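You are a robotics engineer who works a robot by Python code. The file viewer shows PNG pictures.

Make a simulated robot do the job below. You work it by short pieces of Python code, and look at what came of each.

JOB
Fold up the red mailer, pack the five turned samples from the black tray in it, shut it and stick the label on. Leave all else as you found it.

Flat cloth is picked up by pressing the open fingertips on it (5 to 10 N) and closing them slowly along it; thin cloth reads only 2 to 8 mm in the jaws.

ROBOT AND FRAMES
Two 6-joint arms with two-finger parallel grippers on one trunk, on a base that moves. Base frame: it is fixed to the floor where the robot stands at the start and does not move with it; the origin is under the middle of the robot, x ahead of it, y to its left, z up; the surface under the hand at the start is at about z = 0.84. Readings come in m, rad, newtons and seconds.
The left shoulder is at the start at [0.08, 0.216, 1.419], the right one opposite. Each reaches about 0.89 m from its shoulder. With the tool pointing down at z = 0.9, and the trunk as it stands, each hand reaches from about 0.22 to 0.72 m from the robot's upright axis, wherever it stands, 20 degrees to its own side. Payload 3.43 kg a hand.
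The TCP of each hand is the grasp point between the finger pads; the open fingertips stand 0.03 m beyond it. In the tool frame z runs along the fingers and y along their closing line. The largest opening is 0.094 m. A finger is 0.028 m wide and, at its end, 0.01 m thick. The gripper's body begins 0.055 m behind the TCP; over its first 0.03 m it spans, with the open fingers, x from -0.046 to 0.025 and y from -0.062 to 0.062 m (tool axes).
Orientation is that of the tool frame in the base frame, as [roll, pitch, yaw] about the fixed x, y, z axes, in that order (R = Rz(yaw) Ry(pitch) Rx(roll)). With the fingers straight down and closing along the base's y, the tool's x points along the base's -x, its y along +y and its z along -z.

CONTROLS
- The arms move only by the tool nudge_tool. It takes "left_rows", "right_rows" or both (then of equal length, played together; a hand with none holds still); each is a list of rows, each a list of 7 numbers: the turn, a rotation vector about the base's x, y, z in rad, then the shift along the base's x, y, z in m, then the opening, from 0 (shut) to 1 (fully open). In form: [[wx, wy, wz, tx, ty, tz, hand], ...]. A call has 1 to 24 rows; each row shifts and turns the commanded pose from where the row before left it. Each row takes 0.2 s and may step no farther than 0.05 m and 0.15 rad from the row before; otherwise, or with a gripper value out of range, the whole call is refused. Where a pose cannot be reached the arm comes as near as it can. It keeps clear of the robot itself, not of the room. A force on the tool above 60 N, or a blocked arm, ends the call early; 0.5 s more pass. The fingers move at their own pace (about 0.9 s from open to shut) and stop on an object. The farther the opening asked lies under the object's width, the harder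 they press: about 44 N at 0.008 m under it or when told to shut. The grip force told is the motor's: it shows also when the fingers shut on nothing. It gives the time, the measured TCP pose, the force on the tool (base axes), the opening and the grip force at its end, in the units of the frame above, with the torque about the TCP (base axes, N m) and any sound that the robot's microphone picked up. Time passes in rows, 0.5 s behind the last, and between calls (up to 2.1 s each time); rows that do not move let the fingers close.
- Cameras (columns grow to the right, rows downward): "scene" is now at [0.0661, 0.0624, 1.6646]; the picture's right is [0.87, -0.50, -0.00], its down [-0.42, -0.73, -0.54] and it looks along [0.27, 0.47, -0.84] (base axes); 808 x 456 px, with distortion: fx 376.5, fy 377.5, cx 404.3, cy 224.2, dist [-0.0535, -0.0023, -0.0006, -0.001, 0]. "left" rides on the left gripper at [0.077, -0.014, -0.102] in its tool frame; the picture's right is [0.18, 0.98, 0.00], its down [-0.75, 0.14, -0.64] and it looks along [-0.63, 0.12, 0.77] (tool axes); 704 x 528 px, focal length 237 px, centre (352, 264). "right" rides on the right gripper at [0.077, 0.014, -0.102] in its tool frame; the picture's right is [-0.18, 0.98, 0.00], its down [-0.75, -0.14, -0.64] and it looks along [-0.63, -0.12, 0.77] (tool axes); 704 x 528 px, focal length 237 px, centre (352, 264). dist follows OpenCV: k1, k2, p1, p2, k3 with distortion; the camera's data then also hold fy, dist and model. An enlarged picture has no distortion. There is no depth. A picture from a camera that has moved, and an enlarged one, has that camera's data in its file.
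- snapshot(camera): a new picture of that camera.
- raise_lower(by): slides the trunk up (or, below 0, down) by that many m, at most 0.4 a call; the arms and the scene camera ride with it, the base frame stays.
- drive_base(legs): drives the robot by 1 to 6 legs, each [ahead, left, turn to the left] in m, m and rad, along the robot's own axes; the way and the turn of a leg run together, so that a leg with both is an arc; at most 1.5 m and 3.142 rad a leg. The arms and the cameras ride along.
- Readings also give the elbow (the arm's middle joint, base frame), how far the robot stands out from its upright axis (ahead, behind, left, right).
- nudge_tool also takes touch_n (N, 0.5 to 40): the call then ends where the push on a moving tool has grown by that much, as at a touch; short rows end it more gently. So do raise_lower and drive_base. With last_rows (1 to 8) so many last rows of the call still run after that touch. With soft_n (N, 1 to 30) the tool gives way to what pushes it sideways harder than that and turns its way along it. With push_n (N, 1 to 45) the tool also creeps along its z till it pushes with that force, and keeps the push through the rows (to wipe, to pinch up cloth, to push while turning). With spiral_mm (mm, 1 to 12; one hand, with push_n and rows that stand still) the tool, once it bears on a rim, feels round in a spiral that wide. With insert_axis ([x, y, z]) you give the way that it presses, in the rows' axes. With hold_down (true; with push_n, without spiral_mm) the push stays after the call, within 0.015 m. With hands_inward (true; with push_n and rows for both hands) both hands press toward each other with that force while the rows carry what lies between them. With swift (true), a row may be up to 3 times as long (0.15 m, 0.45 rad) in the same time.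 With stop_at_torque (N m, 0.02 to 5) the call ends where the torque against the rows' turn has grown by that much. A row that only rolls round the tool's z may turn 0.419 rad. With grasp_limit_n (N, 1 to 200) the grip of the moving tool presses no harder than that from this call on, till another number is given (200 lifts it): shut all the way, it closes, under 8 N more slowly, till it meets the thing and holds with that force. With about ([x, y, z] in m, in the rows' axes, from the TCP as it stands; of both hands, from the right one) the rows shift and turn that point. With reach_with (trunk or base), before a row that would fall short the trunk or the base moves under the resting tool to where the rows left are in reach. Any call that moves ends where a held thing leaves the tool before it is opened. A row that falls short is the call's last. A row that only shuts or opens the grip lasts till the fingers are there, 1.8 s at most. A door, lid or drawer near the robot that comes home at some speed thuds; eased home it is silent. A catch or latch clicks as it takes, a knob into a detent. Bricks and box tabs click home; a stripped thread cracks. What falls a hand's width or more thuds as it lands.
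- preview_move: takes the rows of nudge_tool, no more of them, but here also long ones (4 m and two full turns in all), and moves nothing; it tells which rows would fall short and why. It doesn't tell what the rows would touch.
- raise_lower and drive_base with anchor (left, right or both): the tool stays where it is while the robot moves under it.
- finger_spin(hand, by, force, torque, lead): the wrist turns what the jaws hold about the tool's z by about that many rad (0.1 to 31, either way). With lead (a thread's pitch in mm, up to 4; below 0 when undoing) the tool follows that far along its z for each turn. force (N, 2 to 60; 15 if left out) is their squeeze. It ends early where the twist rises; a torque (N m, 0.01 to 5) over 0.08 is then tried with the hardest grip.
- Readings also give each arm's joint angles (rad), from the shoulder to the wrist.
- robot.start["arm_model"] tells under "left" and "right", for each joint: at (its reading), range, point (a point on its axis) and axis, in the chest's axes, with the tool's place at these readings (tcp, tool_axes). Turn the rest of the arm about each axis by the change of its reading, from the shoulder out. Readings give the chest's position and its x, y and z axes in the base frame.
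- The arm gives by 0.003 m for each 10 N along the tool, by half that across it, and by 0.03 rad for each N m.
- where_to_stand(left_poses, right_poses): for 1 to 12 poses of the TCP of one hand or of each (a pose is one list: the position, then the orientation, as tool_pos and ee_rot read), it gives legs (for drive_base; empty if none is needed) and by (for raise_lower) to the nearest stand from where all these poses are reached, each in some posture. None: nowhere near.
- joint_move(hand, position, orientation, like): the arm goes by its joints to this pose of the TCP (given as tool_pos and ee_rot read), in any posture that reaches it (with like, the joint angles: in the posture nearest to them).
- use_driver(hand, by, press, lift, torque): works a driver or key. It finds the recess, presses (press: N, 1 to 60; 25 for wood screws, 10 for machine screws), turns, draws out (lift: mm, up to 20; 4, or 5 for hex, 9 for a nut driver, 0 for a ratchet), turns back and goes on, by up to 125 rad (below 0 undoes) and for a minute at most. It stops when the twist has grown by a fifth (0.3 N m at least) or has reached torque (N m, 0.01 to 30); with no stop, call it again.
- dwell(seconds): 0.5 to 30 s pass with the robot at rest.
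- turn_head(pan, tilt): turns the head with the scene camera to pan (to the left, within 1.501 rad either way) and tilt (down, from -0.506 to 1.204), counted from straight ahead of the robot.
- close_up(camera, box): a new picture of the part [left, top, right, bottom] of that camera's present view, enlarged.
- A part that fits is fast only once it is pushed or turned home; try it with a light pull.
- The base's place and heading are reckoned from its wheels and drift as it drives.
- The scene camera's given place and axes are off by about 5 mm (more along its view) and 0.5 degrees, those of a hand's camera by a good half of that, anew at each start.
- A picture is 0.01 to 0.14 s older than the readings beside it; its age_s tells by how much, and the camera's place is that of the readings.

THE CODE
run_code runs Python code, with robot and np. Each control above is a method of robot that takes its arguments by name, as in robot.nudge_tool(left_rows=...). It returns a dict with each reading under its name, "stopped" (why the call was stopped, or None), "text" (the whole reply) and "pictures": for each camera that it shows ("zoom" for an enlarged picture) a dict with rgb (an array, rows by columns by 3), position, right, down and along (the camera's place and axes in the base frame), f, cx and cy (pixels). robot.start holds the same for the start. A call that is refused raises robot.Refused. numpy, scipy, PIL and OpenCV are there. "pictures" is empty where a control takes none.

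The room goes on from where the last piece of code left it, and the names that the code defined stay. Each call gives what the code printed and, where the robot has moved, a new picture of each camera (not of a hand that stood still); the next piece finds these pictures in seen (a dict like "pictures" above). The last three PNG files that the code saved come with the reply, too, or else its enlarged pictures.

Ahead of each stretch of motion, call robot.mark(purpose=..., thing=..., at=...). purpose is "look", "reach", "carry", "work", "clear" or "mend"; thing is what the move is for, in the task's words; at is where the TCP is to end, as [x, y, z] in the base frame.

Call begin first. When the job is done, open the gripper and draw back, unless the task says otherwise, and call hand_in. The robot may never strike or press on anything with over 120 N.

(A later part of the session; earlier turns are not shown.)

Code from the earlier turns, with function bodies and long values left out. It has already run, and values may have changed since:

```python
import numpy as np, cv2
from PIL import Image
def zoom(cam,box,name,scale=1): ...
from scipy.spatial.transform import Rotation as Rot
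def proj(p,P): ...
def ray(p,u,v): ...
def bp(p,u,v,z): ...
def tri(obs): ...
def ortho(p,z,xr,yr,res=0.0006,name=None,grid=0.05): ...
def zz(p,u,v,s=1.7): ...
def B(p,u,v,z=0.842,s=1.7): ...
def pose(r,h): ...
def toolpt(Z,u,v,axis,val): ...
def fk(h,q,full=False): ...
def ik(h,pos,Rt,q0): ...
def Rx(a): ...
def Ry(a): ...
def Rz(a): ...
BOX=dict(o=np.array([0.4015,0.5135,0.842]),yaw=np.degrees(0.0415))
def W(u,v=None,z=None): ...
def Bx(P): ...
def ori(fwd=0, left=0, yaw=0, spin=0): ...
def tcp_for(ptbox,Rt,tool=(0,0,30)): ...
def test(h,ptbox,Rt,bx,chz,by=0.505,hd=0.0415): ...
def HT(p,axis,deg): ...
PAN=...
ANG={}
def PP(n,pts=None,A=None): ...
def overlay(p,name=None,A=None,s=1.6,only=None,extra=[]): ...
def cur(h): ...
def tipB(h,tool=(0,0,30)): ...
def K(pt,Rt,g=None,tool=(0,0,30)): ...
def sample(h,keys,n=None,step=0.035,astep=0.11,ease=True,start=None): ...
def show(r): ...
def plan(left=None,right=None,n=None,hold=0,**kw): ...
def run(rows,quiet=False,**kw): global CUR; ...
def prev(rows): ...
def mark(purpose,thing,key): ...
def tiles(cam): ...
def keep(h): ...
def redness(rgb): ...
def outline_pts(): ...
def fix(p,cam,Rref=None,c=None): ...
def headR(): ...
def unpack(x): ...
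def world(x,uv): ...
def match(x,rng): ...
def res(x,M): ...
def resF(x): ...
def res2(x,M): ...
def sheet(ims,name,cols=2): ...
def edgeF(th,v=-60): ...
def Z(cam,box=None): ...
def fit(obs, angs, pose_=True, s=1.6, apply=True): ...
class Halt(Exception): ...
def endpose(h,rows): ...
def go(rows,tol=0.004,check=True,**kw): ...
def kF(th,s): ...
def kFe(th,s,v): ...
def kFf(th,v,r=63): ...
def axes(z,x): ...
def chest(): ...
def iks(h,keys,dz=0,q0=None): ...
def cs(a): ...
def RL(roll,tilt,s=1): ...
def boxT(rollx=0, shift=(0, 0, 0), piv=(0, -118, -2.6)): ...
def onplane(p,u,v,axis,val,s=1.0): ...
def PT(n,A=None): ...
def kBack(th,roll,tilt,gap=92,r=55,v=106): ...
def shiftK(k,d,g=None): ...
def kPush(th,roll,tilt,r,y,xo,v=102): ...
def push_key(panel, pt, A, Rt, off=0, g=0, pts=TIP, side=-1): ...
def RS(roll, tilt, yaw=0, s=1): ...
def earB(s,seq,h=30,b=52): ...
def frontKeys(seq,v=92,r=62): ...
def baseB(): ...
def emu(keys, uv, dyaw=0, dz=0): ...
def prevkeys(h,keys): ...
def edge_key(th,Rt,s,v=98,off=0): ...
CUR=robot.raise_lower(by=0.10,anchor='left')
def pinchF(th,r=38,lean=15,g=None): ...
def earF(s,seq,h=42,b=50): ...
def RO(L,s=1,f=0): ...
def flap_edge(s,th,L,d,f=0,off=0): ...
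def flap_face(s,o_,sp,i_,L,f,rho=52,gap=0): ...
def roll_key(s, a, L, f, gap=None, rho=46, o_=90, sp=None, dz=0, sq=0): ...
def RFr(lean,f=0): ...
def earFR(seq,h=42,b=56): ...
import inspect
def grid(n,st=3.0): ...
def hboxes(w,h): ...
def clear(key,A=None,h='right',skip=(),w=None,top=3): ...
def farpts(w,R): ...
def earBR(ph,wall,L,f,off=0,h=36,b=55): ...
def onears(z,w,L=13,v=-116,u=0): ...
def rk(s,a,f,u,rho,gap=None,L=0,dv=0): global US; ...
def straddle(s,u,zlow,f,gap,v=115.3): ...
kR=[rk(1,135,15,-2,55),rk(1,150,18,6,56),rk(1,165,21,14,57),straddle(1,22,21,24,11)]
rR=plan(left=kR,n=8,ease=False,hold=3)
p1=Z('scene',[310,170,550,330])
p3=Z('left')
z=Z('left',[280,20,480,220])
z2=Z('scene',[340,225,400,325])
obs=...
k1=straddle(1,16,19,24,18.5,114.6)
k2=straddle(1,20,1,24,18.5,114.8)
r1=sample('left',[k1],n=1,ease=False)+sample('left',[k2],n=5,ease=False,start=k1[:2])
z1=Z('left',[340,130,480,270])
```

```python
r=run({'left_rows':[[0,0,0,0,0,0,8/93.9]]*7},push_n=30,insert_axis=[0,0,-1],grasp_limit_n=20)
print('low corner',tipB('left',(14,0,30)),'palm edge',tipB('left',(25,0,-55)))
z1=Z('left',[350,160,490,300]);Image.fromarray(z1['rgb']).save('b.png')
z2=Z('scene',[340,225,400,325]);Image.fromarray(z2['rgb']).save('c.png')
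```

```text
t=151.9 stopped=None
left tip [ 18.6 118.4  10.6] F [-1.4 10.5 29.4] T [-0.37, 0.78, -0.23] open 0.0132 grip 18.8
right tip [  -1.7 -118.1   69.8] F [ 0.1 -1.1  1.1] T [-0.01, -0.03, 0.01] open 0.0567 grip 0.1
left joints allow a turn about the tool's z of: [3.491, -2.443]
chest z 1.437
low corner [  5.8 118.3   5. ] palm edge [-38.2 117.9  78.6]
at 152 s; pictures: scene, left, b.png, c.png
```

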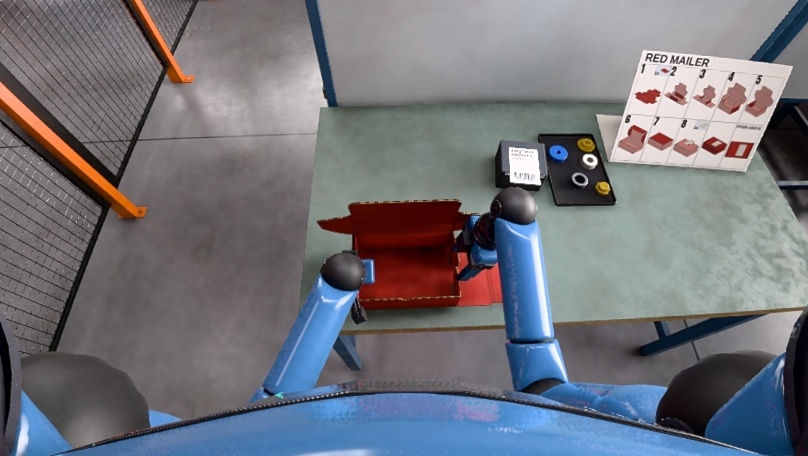

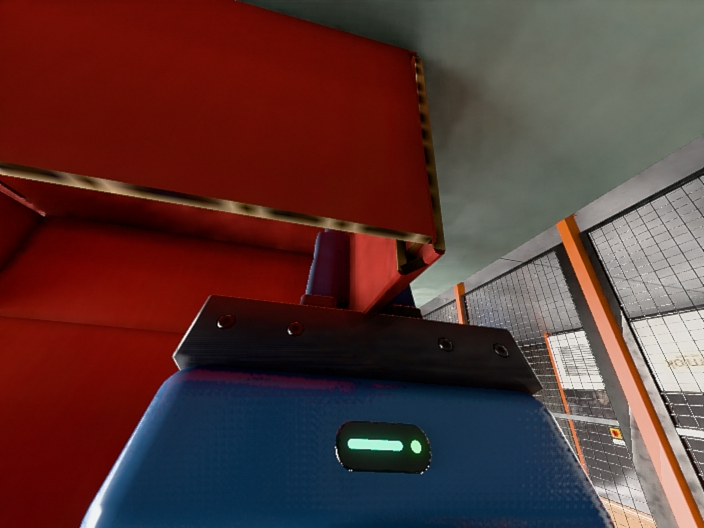

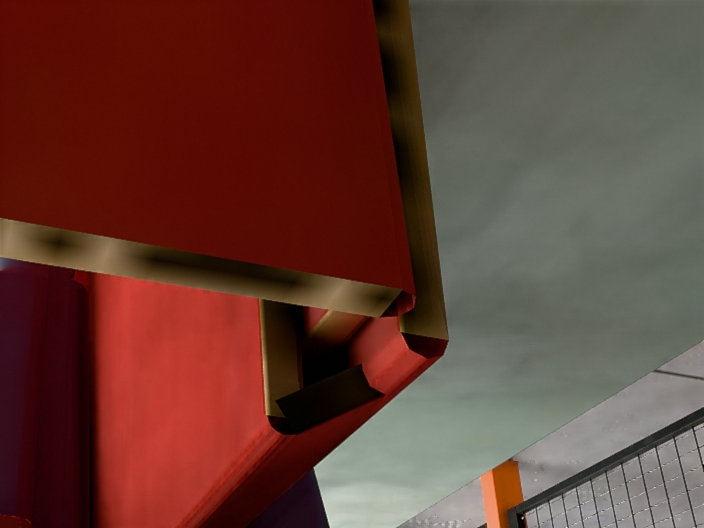

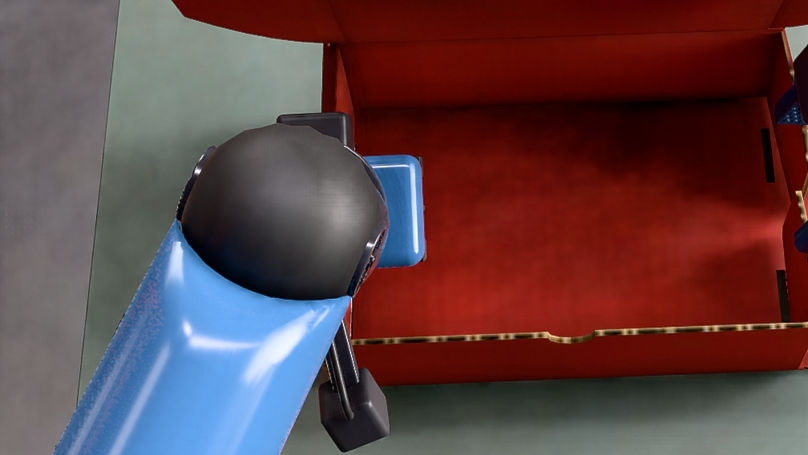

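```python
print(CUR['text'])
def onu(p,x,y,u):
    o=Bx(p['position']);d=ray(p,x,y)@Rz(BOX['yaw']);return np.round(o+d*(u-o[0])/d[0],1)
for nm,x,y,u in[('outer top out',447,340,-78),('outer top in',402,333,-78),('inner top in',266,415,-74),('inner top out',302,415,-74),('spine a',279,400,-74),('spine b',361,365,-74),('spine c',383,397,-74),('spine d',291,432,-74),('outer low',411,0,-78),('inner low',260,300,-73.5)]: print(nm,onu(z1,x,y,u))
z2=Z('scene',[345,272,385,308]);Image.fromarray(np.clip(z2['rgb']*1.8,0,255).astype(np.uint8)).save('a.png')
z3=Z('scene',[345,225,385,261]);Image.fromarray(np.clip(z3['rgb']*1.8,0,255).astype(np.uint8)).save('b.png')
z4=Z('right',[300,150,400,310]);Image.fromarray(np.clip(z4['rgb']*1.8,0,255).astype(np.uint8)).save('c.png')
```

```text
clock: 151.9
left_tool_pos: [0.4112, 0.6722, 0.8821]
left_ee_rot: [3.139, 0.41, -3.049]
left_force: [-2.3, 10.3, 29.4]
left_mean force: [-1.85, 7.98, 29.45]
left_ft_torque: [-0.37, 0.78, -0.23]
left_opening: 0.0132
left_finger_force: 18.8
left_joint angles: [-0.396, -0.197, 0.0, 1.866, -0.185, -1.304, 0.468]
left_elbow: [0.0313, 0.7758, 1.0734]
right_tool_pos: [0.4242, 0.4279, 0.9427]
right_ee_rot: [-3.134, 0.275, -1.447]
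right_force: [0.2, -1.1, 1.1]
right_mean force: [0.54, 0.36, 1.35]
right_ft_torque: [-0.01, -0.03, 0.01]
right_opening: 0.0567
right_finger_force: 0.1
right_joint angles: [-0.079, 0.007, 0.0, 1.885, 0.291, -1.876, -1.485]
right_elbow: [0.1197, 0.336, 1.0748]
left joints allow a turn about the tool's z of: [3.491, -2.443]
trunk travel left (down, up): [-0.769, 0.071]
robot x, y, heading: [-0.0099, 0.5458, 0.036]
stands out: [0.477, 0.378, 0.331, 0.33]
chest position: [-0.0089, 0.5441, 1.4373]
chest axes: [[0.9993, 0.0373, 0.0023], [-0.0373, 0.9993, -0.0008], [-0.0023, 0.0007, 1.0]]
head pan, tilt: [0.002, 1.051]
outer top out [-78.  119.4  78.2]
outer top in [-78.  117.2  78.2]
inner top in [-74.  112.2  81.2]
inner top out [-74.  113.9  81. ]
spine a [-74.  112.8  80.4]
spine b [-74.  117.1  77.7]
spine c [-74.  118.2  79.4]
spine d [-74.  113.4  81.9]
outer low [-78.  119.8  55.7]
inner low [-73.5 112.1  74.5]
at 152 s; pictures: a.png, b.png, c.png
```

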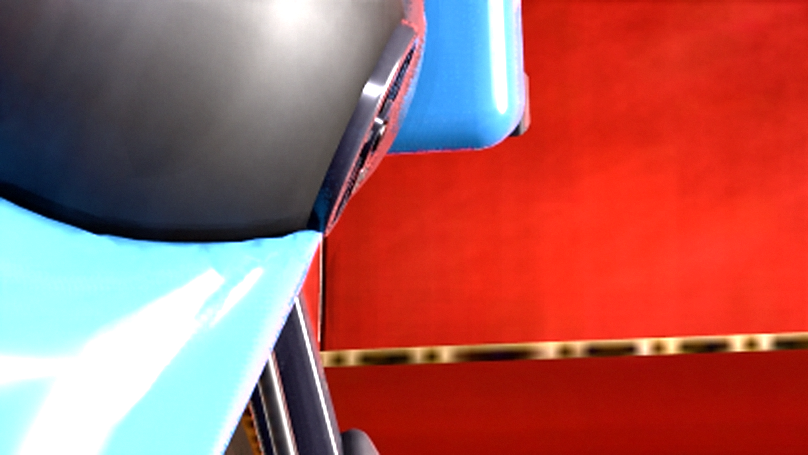

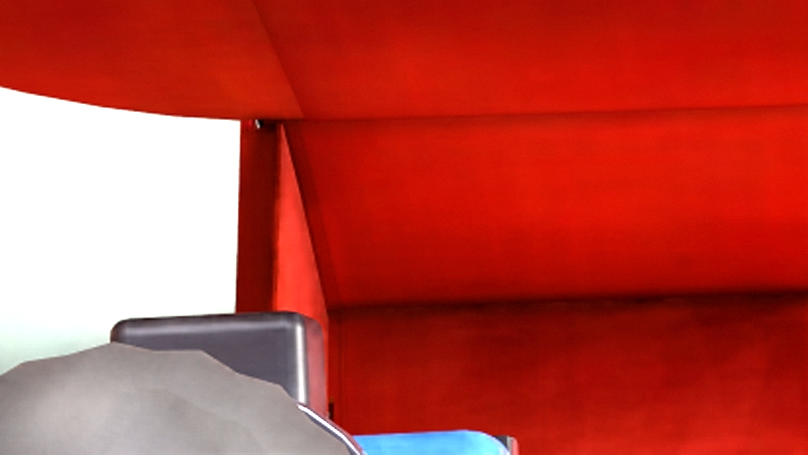

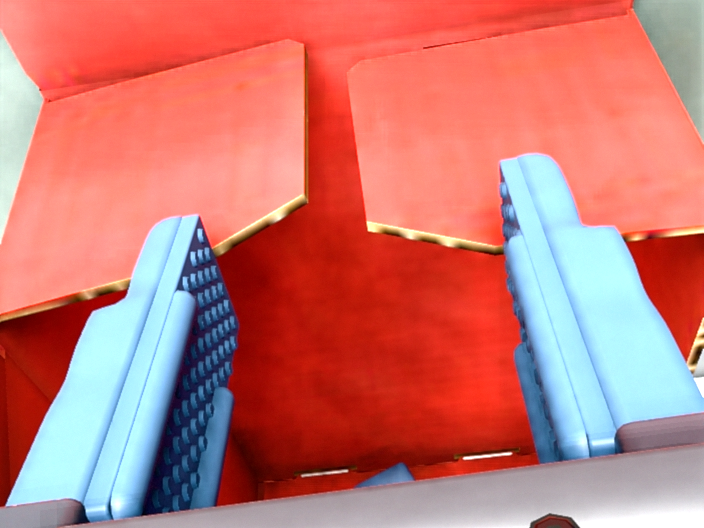

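```python
z4=Z('right',[315,275,395,305]);Image.fromarray(np.clip(z4['rgb']*1.5,0,255).astype(np.uint8)).save('a.png')
c=z4['rgb'][150:420,:]
z5=Z('right',[330,283,360,298]);Image.fromarray(np.clip(z5['rgb']*1.5,0,255).astype(np.uint8)).save('b.png')
ANG.update(sL=60,iL=120)
overlay(z4,'c.png',only=['iL','sl1L','sl2L','base'])
print(Bx(z4['position']),z4['f'],z5['f'])
```

```text
[ -13.77933136 -230.48411438  180.66134303] 2086.0 3792.8
at 152 s; pictures: a.png, b.png, c.png
```

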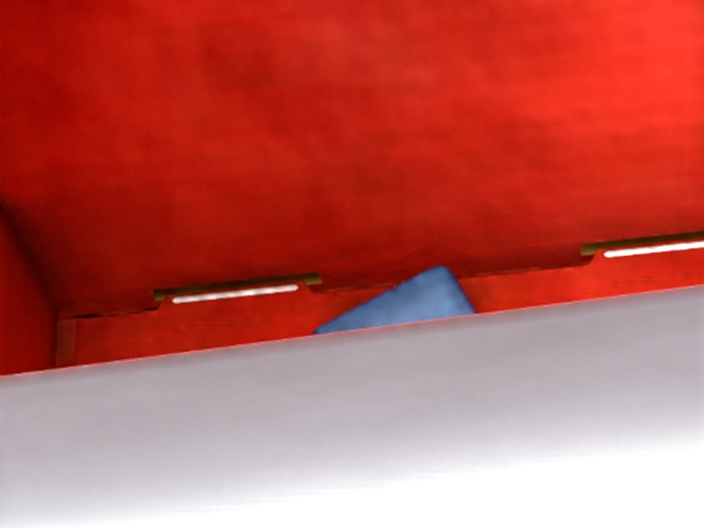

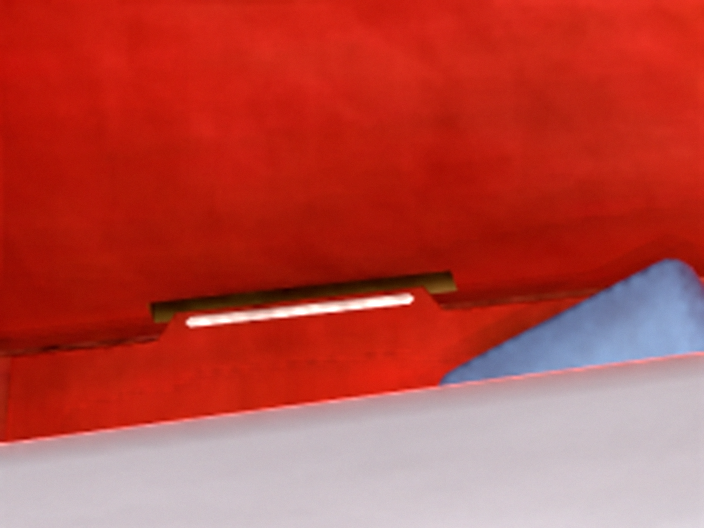

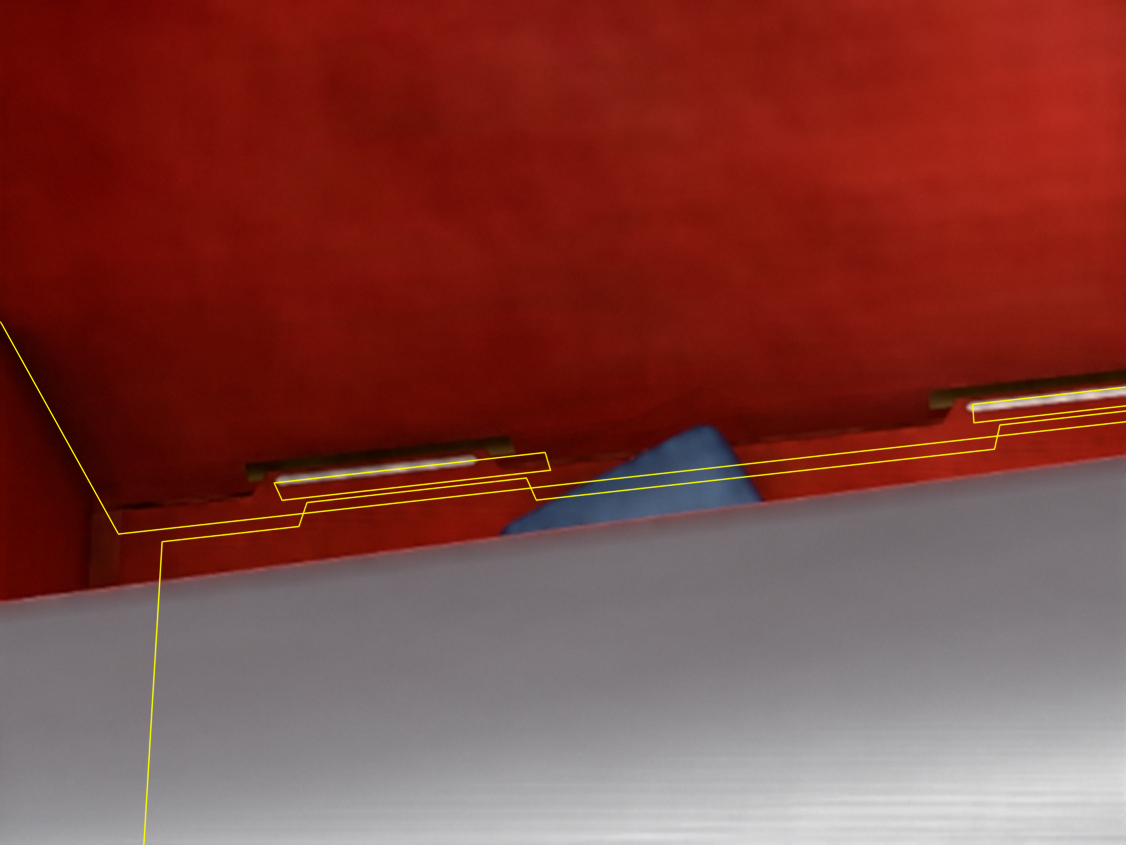

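```python
r=run({'left_rows':[[0,0,0,0,0,0,8/93.9]]*7},push_n=44,insert_axis=[0,0,-1],grasp_limit_n=12)
print('low corner',tipB('left',(14,0,30)),'palm edge',tipB('left',(25,0,-55)))
z1=Z('left',[350,160,490,300]);Image.fromarray(z1['rgb']).save('b.png')
z5=Z('right',[325,280,365,300]);Image.fromarray(np.clip(z5['rgb']*1.5,0,255).astype(np.uint8)).save('c.png')
```

```text
t=153.5 stopped=None
left tip [ 18.6 117.6   5.8] F [-2.7 11.  43. ] T [-0.33, 1.21, -0.08] open 0.0141 grip 13.0
right tip [  -2.2 -117.8   71.1] F [-0.2  0.   0.3] T [-0.05, 0.0, 0.01] open 0.0566 grip 0.0
left joints allow a turn about the tool's z of: [3.491, -2.443]
heard: click, click
chest z 1.437
low corner [  5.7 117.5   0.3] palm edge [-37.7 117.   74.2]
at 154 s; pictures: scene, left, b.png, c.png
```

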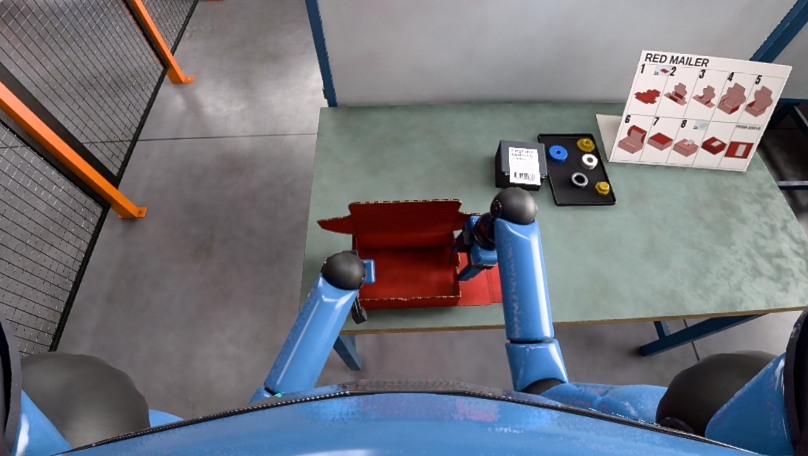

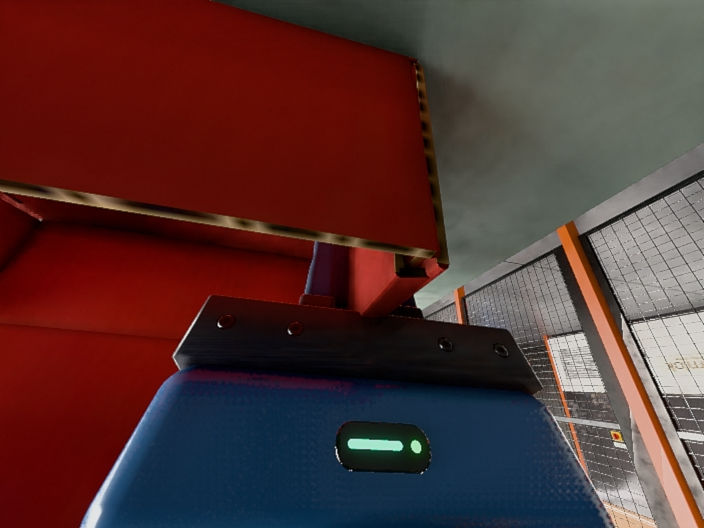

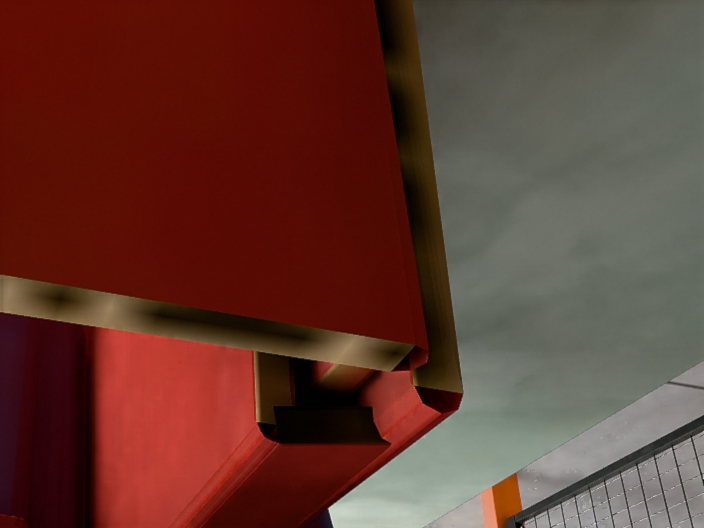

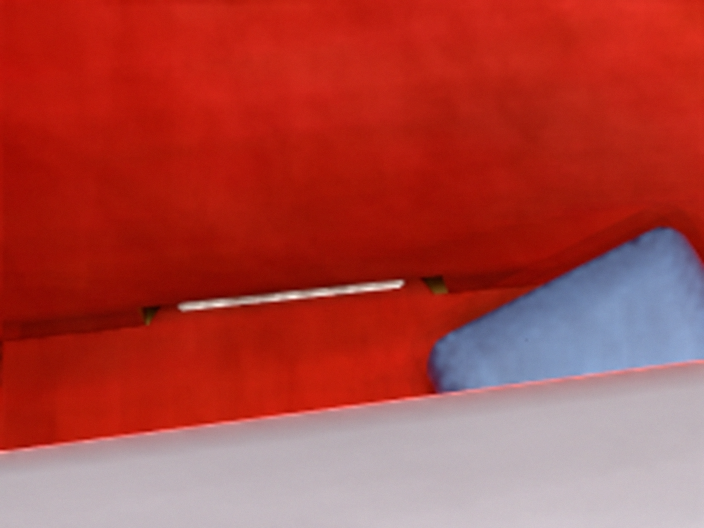

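```python
ANG.update(sL=90,iL=90,oL=90)
p1=Z('scene',[310,170,550,330]);overlay(p1,'a.png')
p2=Z('right');overlay(p2,'b.png')
p3=Z('left');overlay(p3,'c.png')
def rock(f,u0=5.7,z=0.5,gap=20,v=116):
    R=RO(0,1,f)
    return K((u0,v,z),R,gap/93.9,(14,0,30)) if f>=0 else K((u0+28,v,z),R,gap/93.9,(-14,0,30))
for f in(0,-4,-7):
    for lid in(0,6,12): print(f,lid,clear(rock(f),{'back':84,'lid':lid},'left',skip=('iL','oL','eFL','eBL','base'),top=4))
iks('left',[rock(12),rock(0),rock(-7)])
```

```text
0 0 [(3.1, 'sL', 'f-'), (3.1, 'table', 'f+tip'), (19.0, 'dL', 'motor'), (19.0, 'lid', 'motor')]
0 6 [(3.1, 'sL', 'f-'), (3.1, 'table', 'f+tip'), (18.2, 'dL', 'motor'), (18.2, 'lid', 'motor')]
0 12 [(1.3, 'tuck', 'wrist'), (3.1, 'sL', 'f-'), (3.1, 'table', 'f+tip'), (6.8, 'lid', 'wrist')]
-4 0 [(3.1, 'sL', 'f-'), (3.1, 'table', 'f+tip'), (13.0, 'dL', 'motor'), (13.0, 'lid', 'motor')]
-4 6 [(3.1, 'sL', 'f-'), (3.1, 'table', 'f+tip'), (3.1, 'tuck', 'wrist'), (6.5, 'lid', 'wrist')]
-4 12 [(-15.1, 'tuck', 'wrist'), (-8.8, 'lid', 'wrist'), (-7.7, 'dL', 'wrist'), (3.1, 'sL', 'f-')]
-7 0 [(2.6, 'sL', 'motor'), (3.1, 'table', 'f+tip'), (7.7, 'dL', 'motor'), (7.7, 'lid', 'motor')]
-7 6 [(-10.0, 'tuck', 'wrist'), (-5.4, 'lid', 'wrist'), (-4.6, 'dL', 'wrist'), (2.6, 'sL', 'motor')]
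-7 12 [(-26.3, 'tuck', 'wrist'), (-20.6, 'lid', 'wrist'), (-19.2, 'dL', 'wrist'), (2.6, 'sL', 'motor')]
   left [ 13. 116.  33.] [-0.33 -0.08  0.    1.78 -0.08 -1.5   0.38] 0.0
   left [ 20. 116.  30.] [-0.28  0.04  0.    1.65  0.   -1.69  0.33] 0.0
   left [ 23. 116.  32.] [-0.26  0.12  0.    1.55  0.04 -1.79  0.32] 0.0
at 154 s; pictures: a.png, b.png, c.png
```

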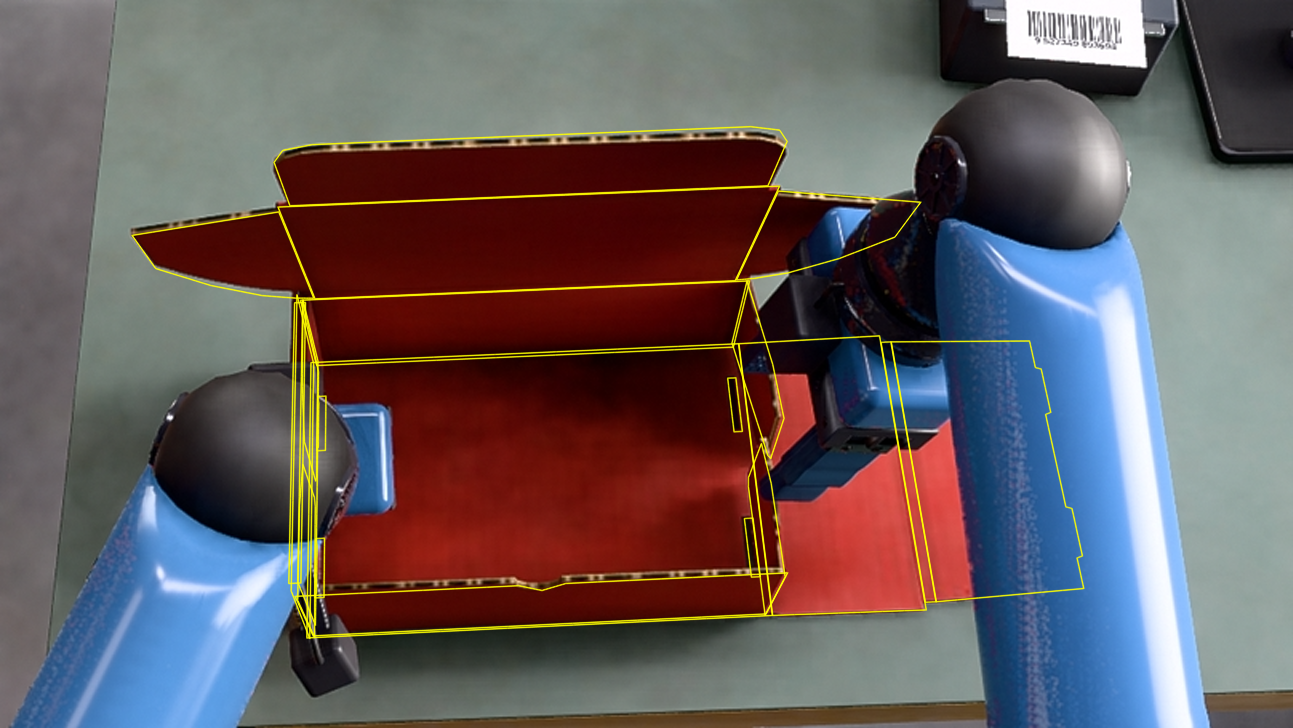

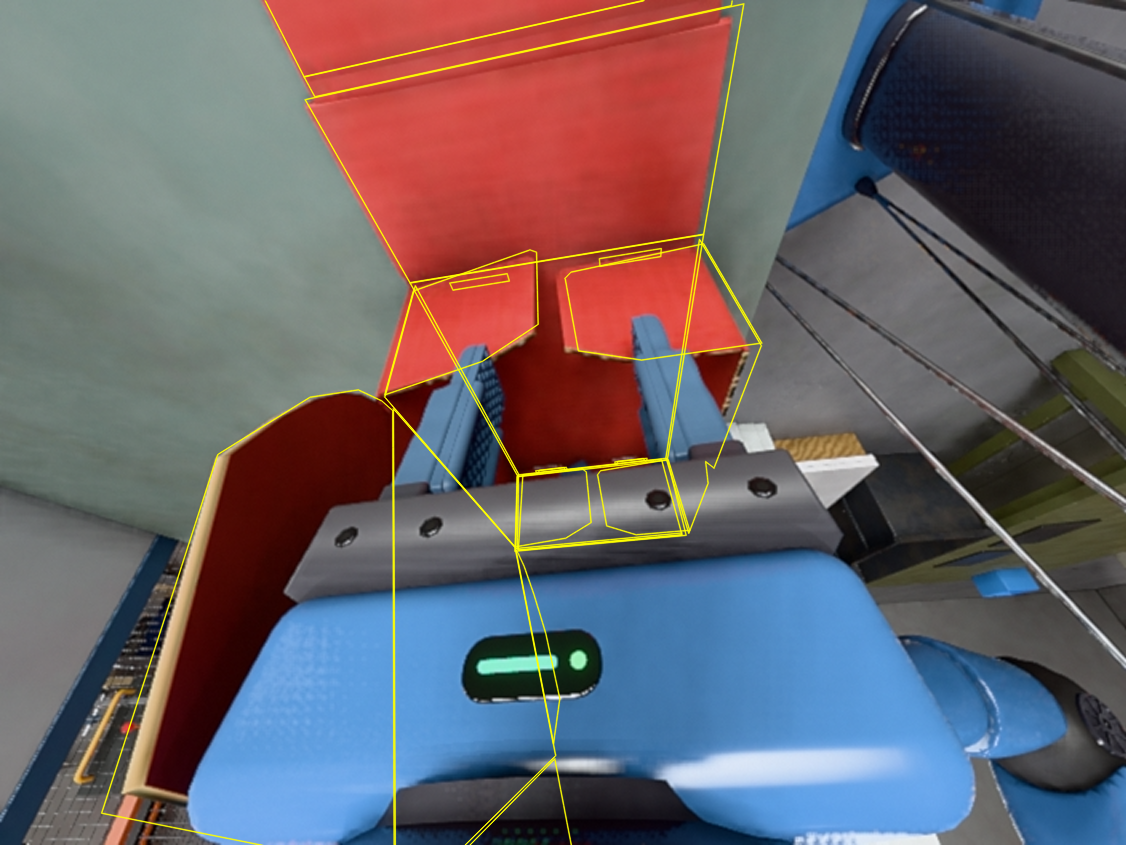

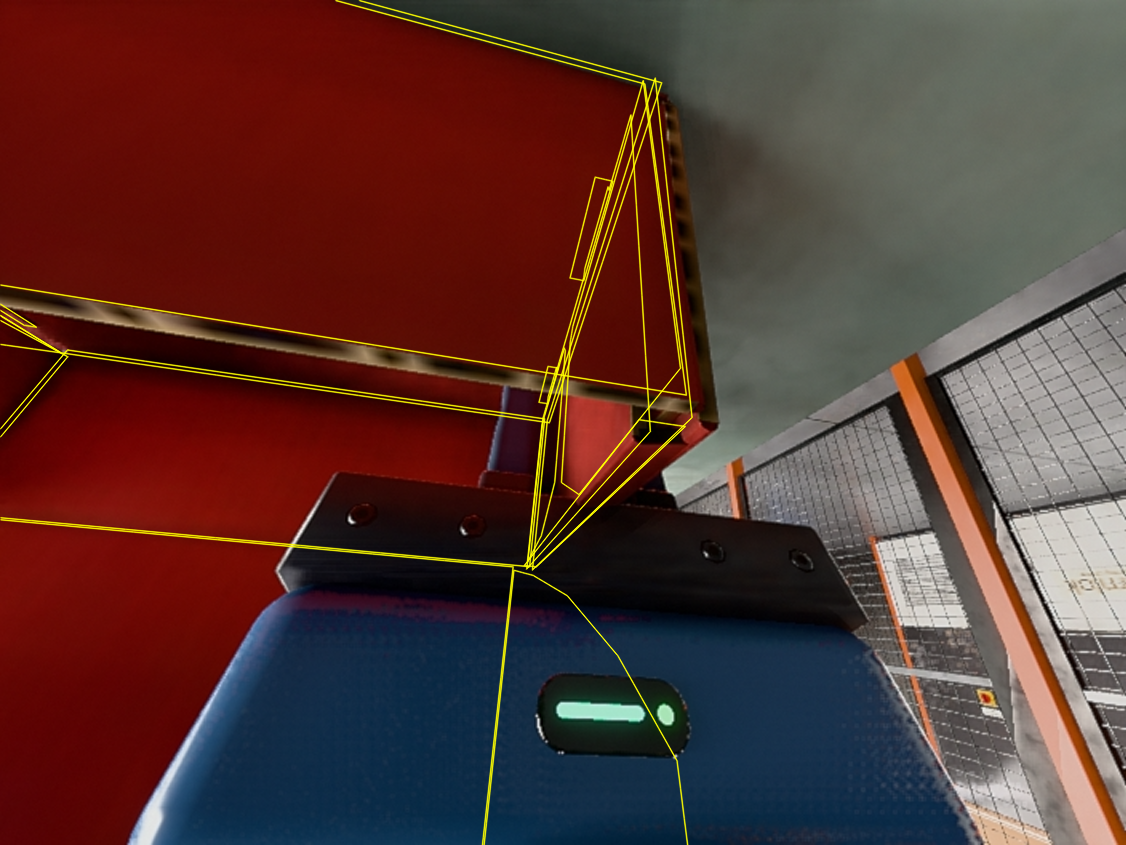

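```python
kk=[rock(f,5.7,0.3,21,118.0) for f in(18,12,6,0,-4.5)]
rr=plan(left=kk,n=7)
for r_ in rr['left_rows']: r_[6]=21/93.9
rr['left_rows']=[[0,0,0,0,0,0.012,21/93.9]]+rr['left_rows']
prev(rr)
mark('work','hold the red mailer by its left wall and prop the lid back',kk[-1])
r=run(rr,push_n=10,insert_axis=[0,0,-1])
print('far corner',tipB('left',(-14,0,30)))
p1=Z('scene',[310,170,550,330]);overlay(p1,'a.png')
p2=Z('right');overlay(p2,'b.png')
p3=Z('left');overlay(p3,'c.png')
```

```text
8 rows: every row is in reach
t=155.5 stopped=None
left tip [ 21.5 115.8   0.4] F [-1.3 -0.6  8.7] T [-0.13, -0.08, -0.02] open 0.0210 grip 0.6
right tip [   0.2 -119.4   72.2] F [-0.4 -0.1  1.8] T [0.0, -0.07, 0.05] open 0.0566 grip 0.2
left joints allow a turn about the tool's z of: [3.316, -2.618]
chest z 1.437
far corner [ 35.5 115.8  -0.3]
at 155 s; pictures: scene, left, a.png, b.png, c.png
```

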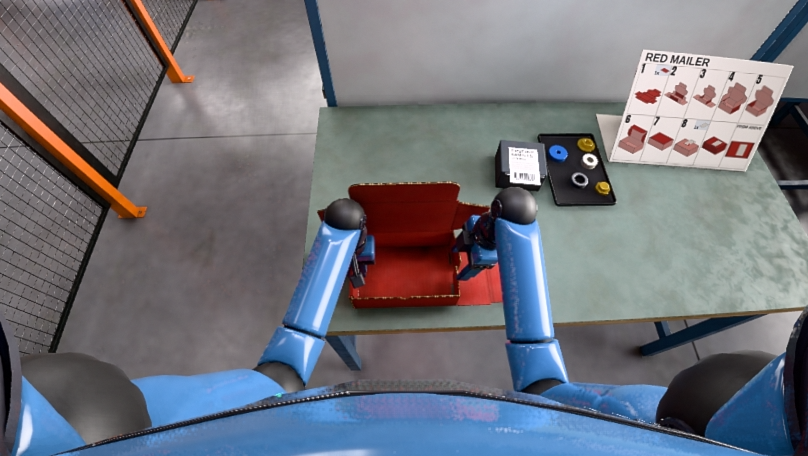

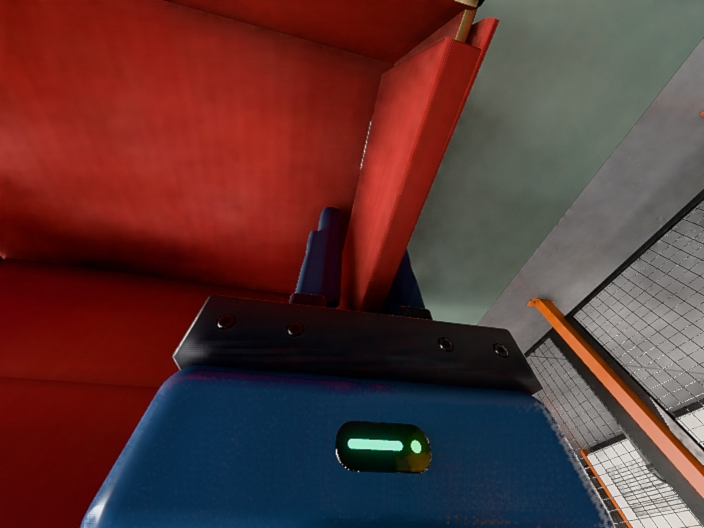

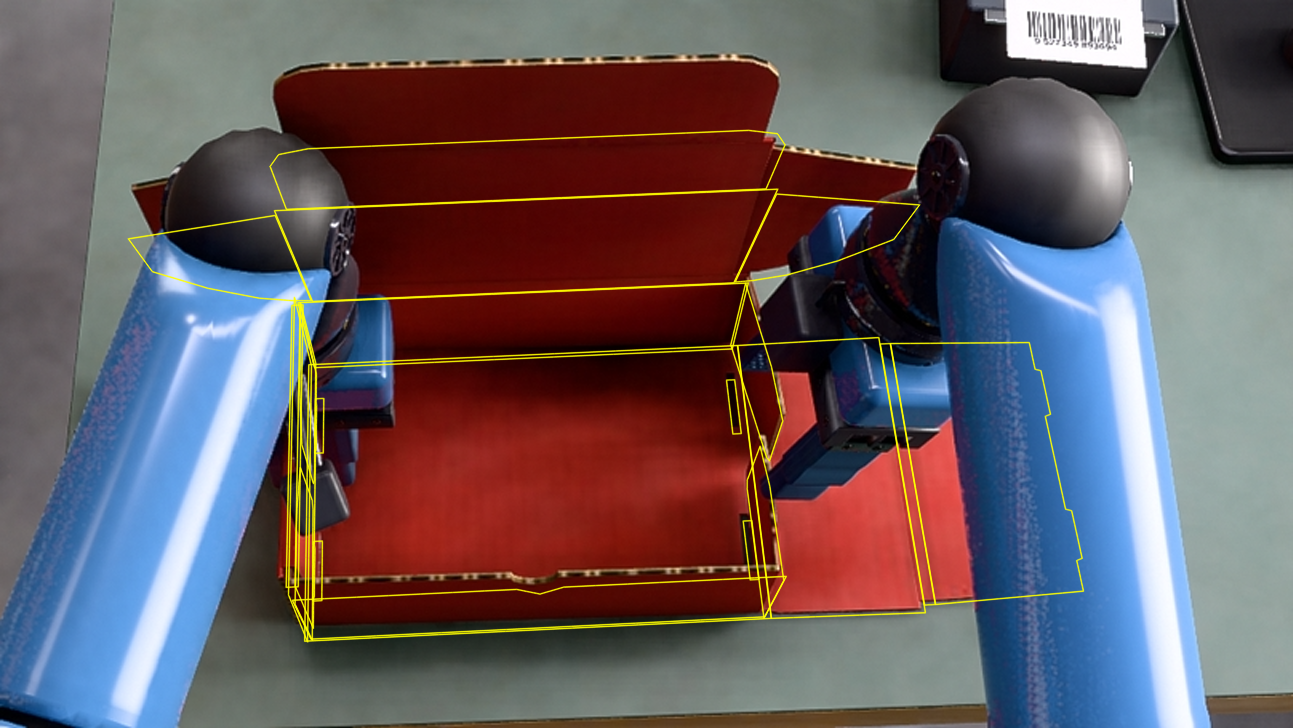

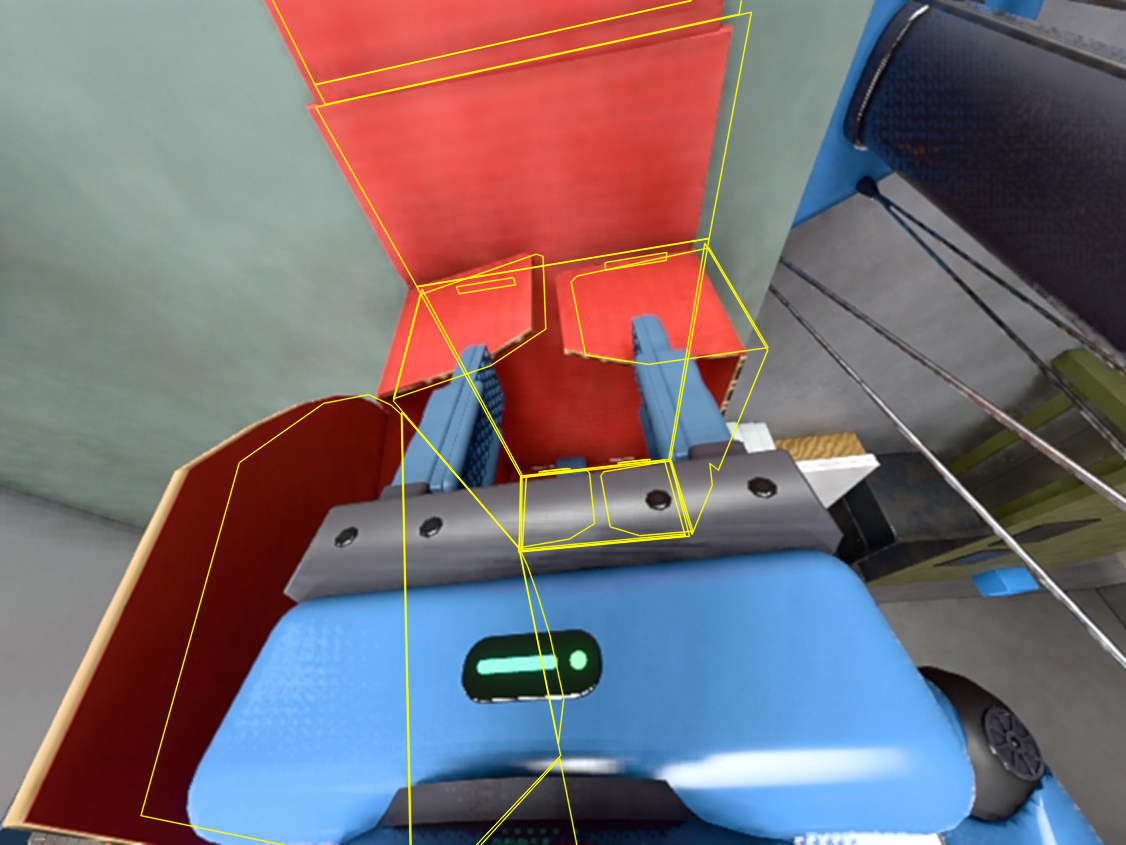

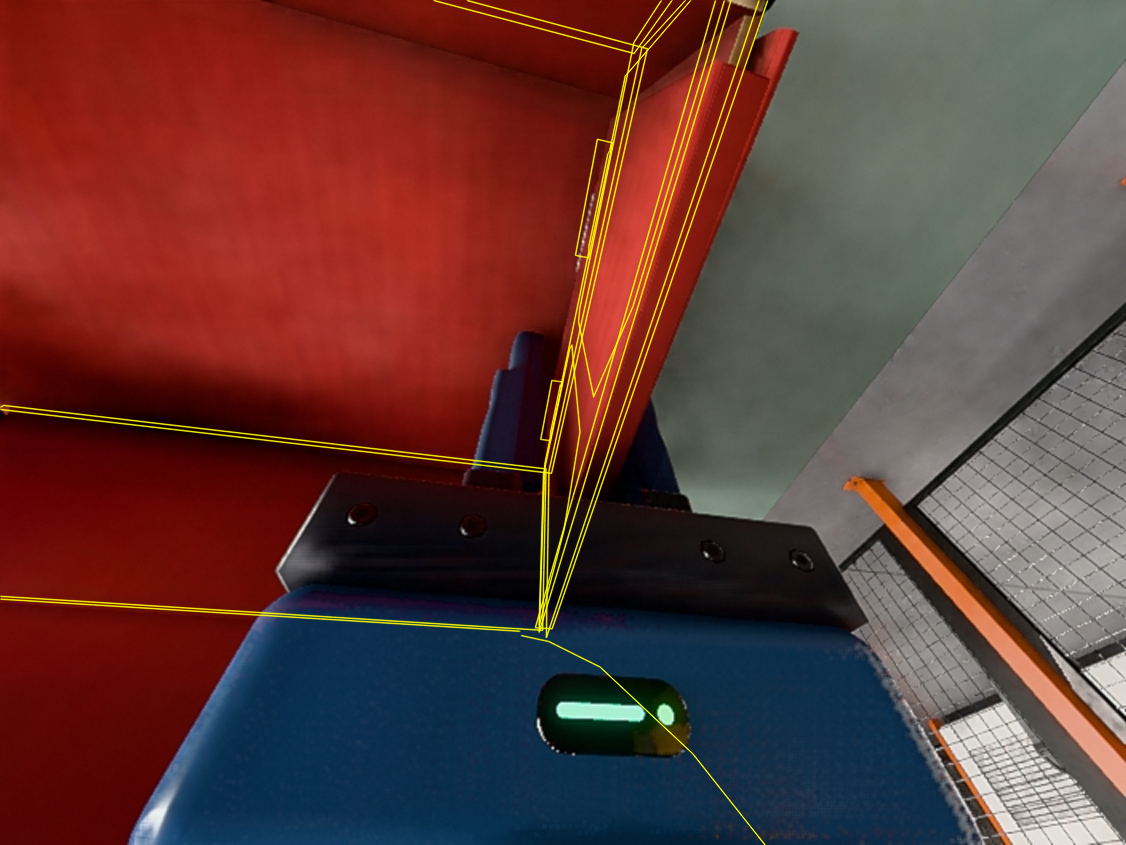

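```python
obs=[(p1,132,187,'dL',(272.5,175.8,0)),(p1,535,581,'front',(-144,0,-1.3)),(p1,779,568,'front',(-154.5,-115,-1.3)),(p1,921,609,'oR',(-78,-196.5,0)),(p1,745,515,'base',(-24.6,-112,0)),
     (p2,306,105,'oR',(78,-196.5,0)),(p2,731,27,'oR',(-78,-196.5,0)),(p2,413,288,'base',(77,-118,0)),(p2,697,250,'base',(-77,-118,0)),(p2,746,354,'front',(-154.5,-115,-2.6)),(p2,378,396,'back',(154.5,-115,-2.6)),(p2,176,470,'dR',(220.5,-175.6,-2.6)),(p2,7,826,'dR',(272.5,-175.8,-2.6)),
     (p3,797,32,'oL',(-78,196.5,-2.6)),(p3,618,97,'base',(-75.7,111,0))]
fit(obs,['front','oL','back','lid'],apply=True)
print(BOX,tipB('left'),tipB('right'))
def PT(n,A=None):
    A=ANG if A is None else A
    par,p,ax,_=PAN[n]
    if par is None:
        r=A.get('roll',0)
        return HT((0,-118 if r>0 else 119.3,-2.6),(1,0,0),r)@HT((-77,0,-2.6),(0,-1,0),A.get('pitch',0))
    return PT(par,A) if p is None else PT(par,A)@HT(p,ax,A.get(n,0))
overlay(p1,'a.png');overlay(p2,'b.png');overlay(p3,'c.png')
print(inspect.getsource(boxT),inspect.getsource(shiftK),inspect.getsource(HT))
R=cur('left')[1];print(np.round(Rot.from_matrix(R@RO(0,1,-4.5).T).as_rotvec(degrees=True),2))
```

```text
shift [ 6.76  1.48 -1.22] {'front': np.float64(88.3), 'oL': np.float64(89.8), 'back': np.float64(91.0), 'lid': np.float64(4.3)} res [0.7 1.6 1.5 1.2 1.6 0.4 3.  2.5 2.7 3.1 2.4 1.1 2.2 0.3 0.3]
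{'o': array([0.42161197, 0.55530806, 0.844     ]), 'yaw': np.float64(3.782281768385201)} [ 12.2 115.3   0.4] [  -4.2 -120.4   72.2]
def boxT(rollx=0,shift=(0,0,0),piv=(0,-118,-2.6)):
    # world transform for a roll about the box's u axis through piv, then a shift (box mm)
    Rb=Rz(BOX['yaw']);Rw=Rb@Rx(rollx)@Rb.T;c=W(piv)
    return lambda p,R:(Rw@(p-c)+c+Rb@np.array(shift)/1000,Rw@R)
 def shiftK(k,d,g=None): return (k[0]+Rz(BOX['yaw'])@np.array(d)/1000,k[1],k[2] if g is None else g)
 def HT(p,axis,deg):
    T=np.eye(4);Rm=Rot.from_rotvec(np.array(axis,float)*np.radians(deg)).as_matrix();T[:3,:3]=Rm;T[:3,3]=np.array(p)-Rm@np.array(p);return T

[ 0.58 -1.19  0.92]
at 155 s; pictures: a.png, b.png, c.png
```

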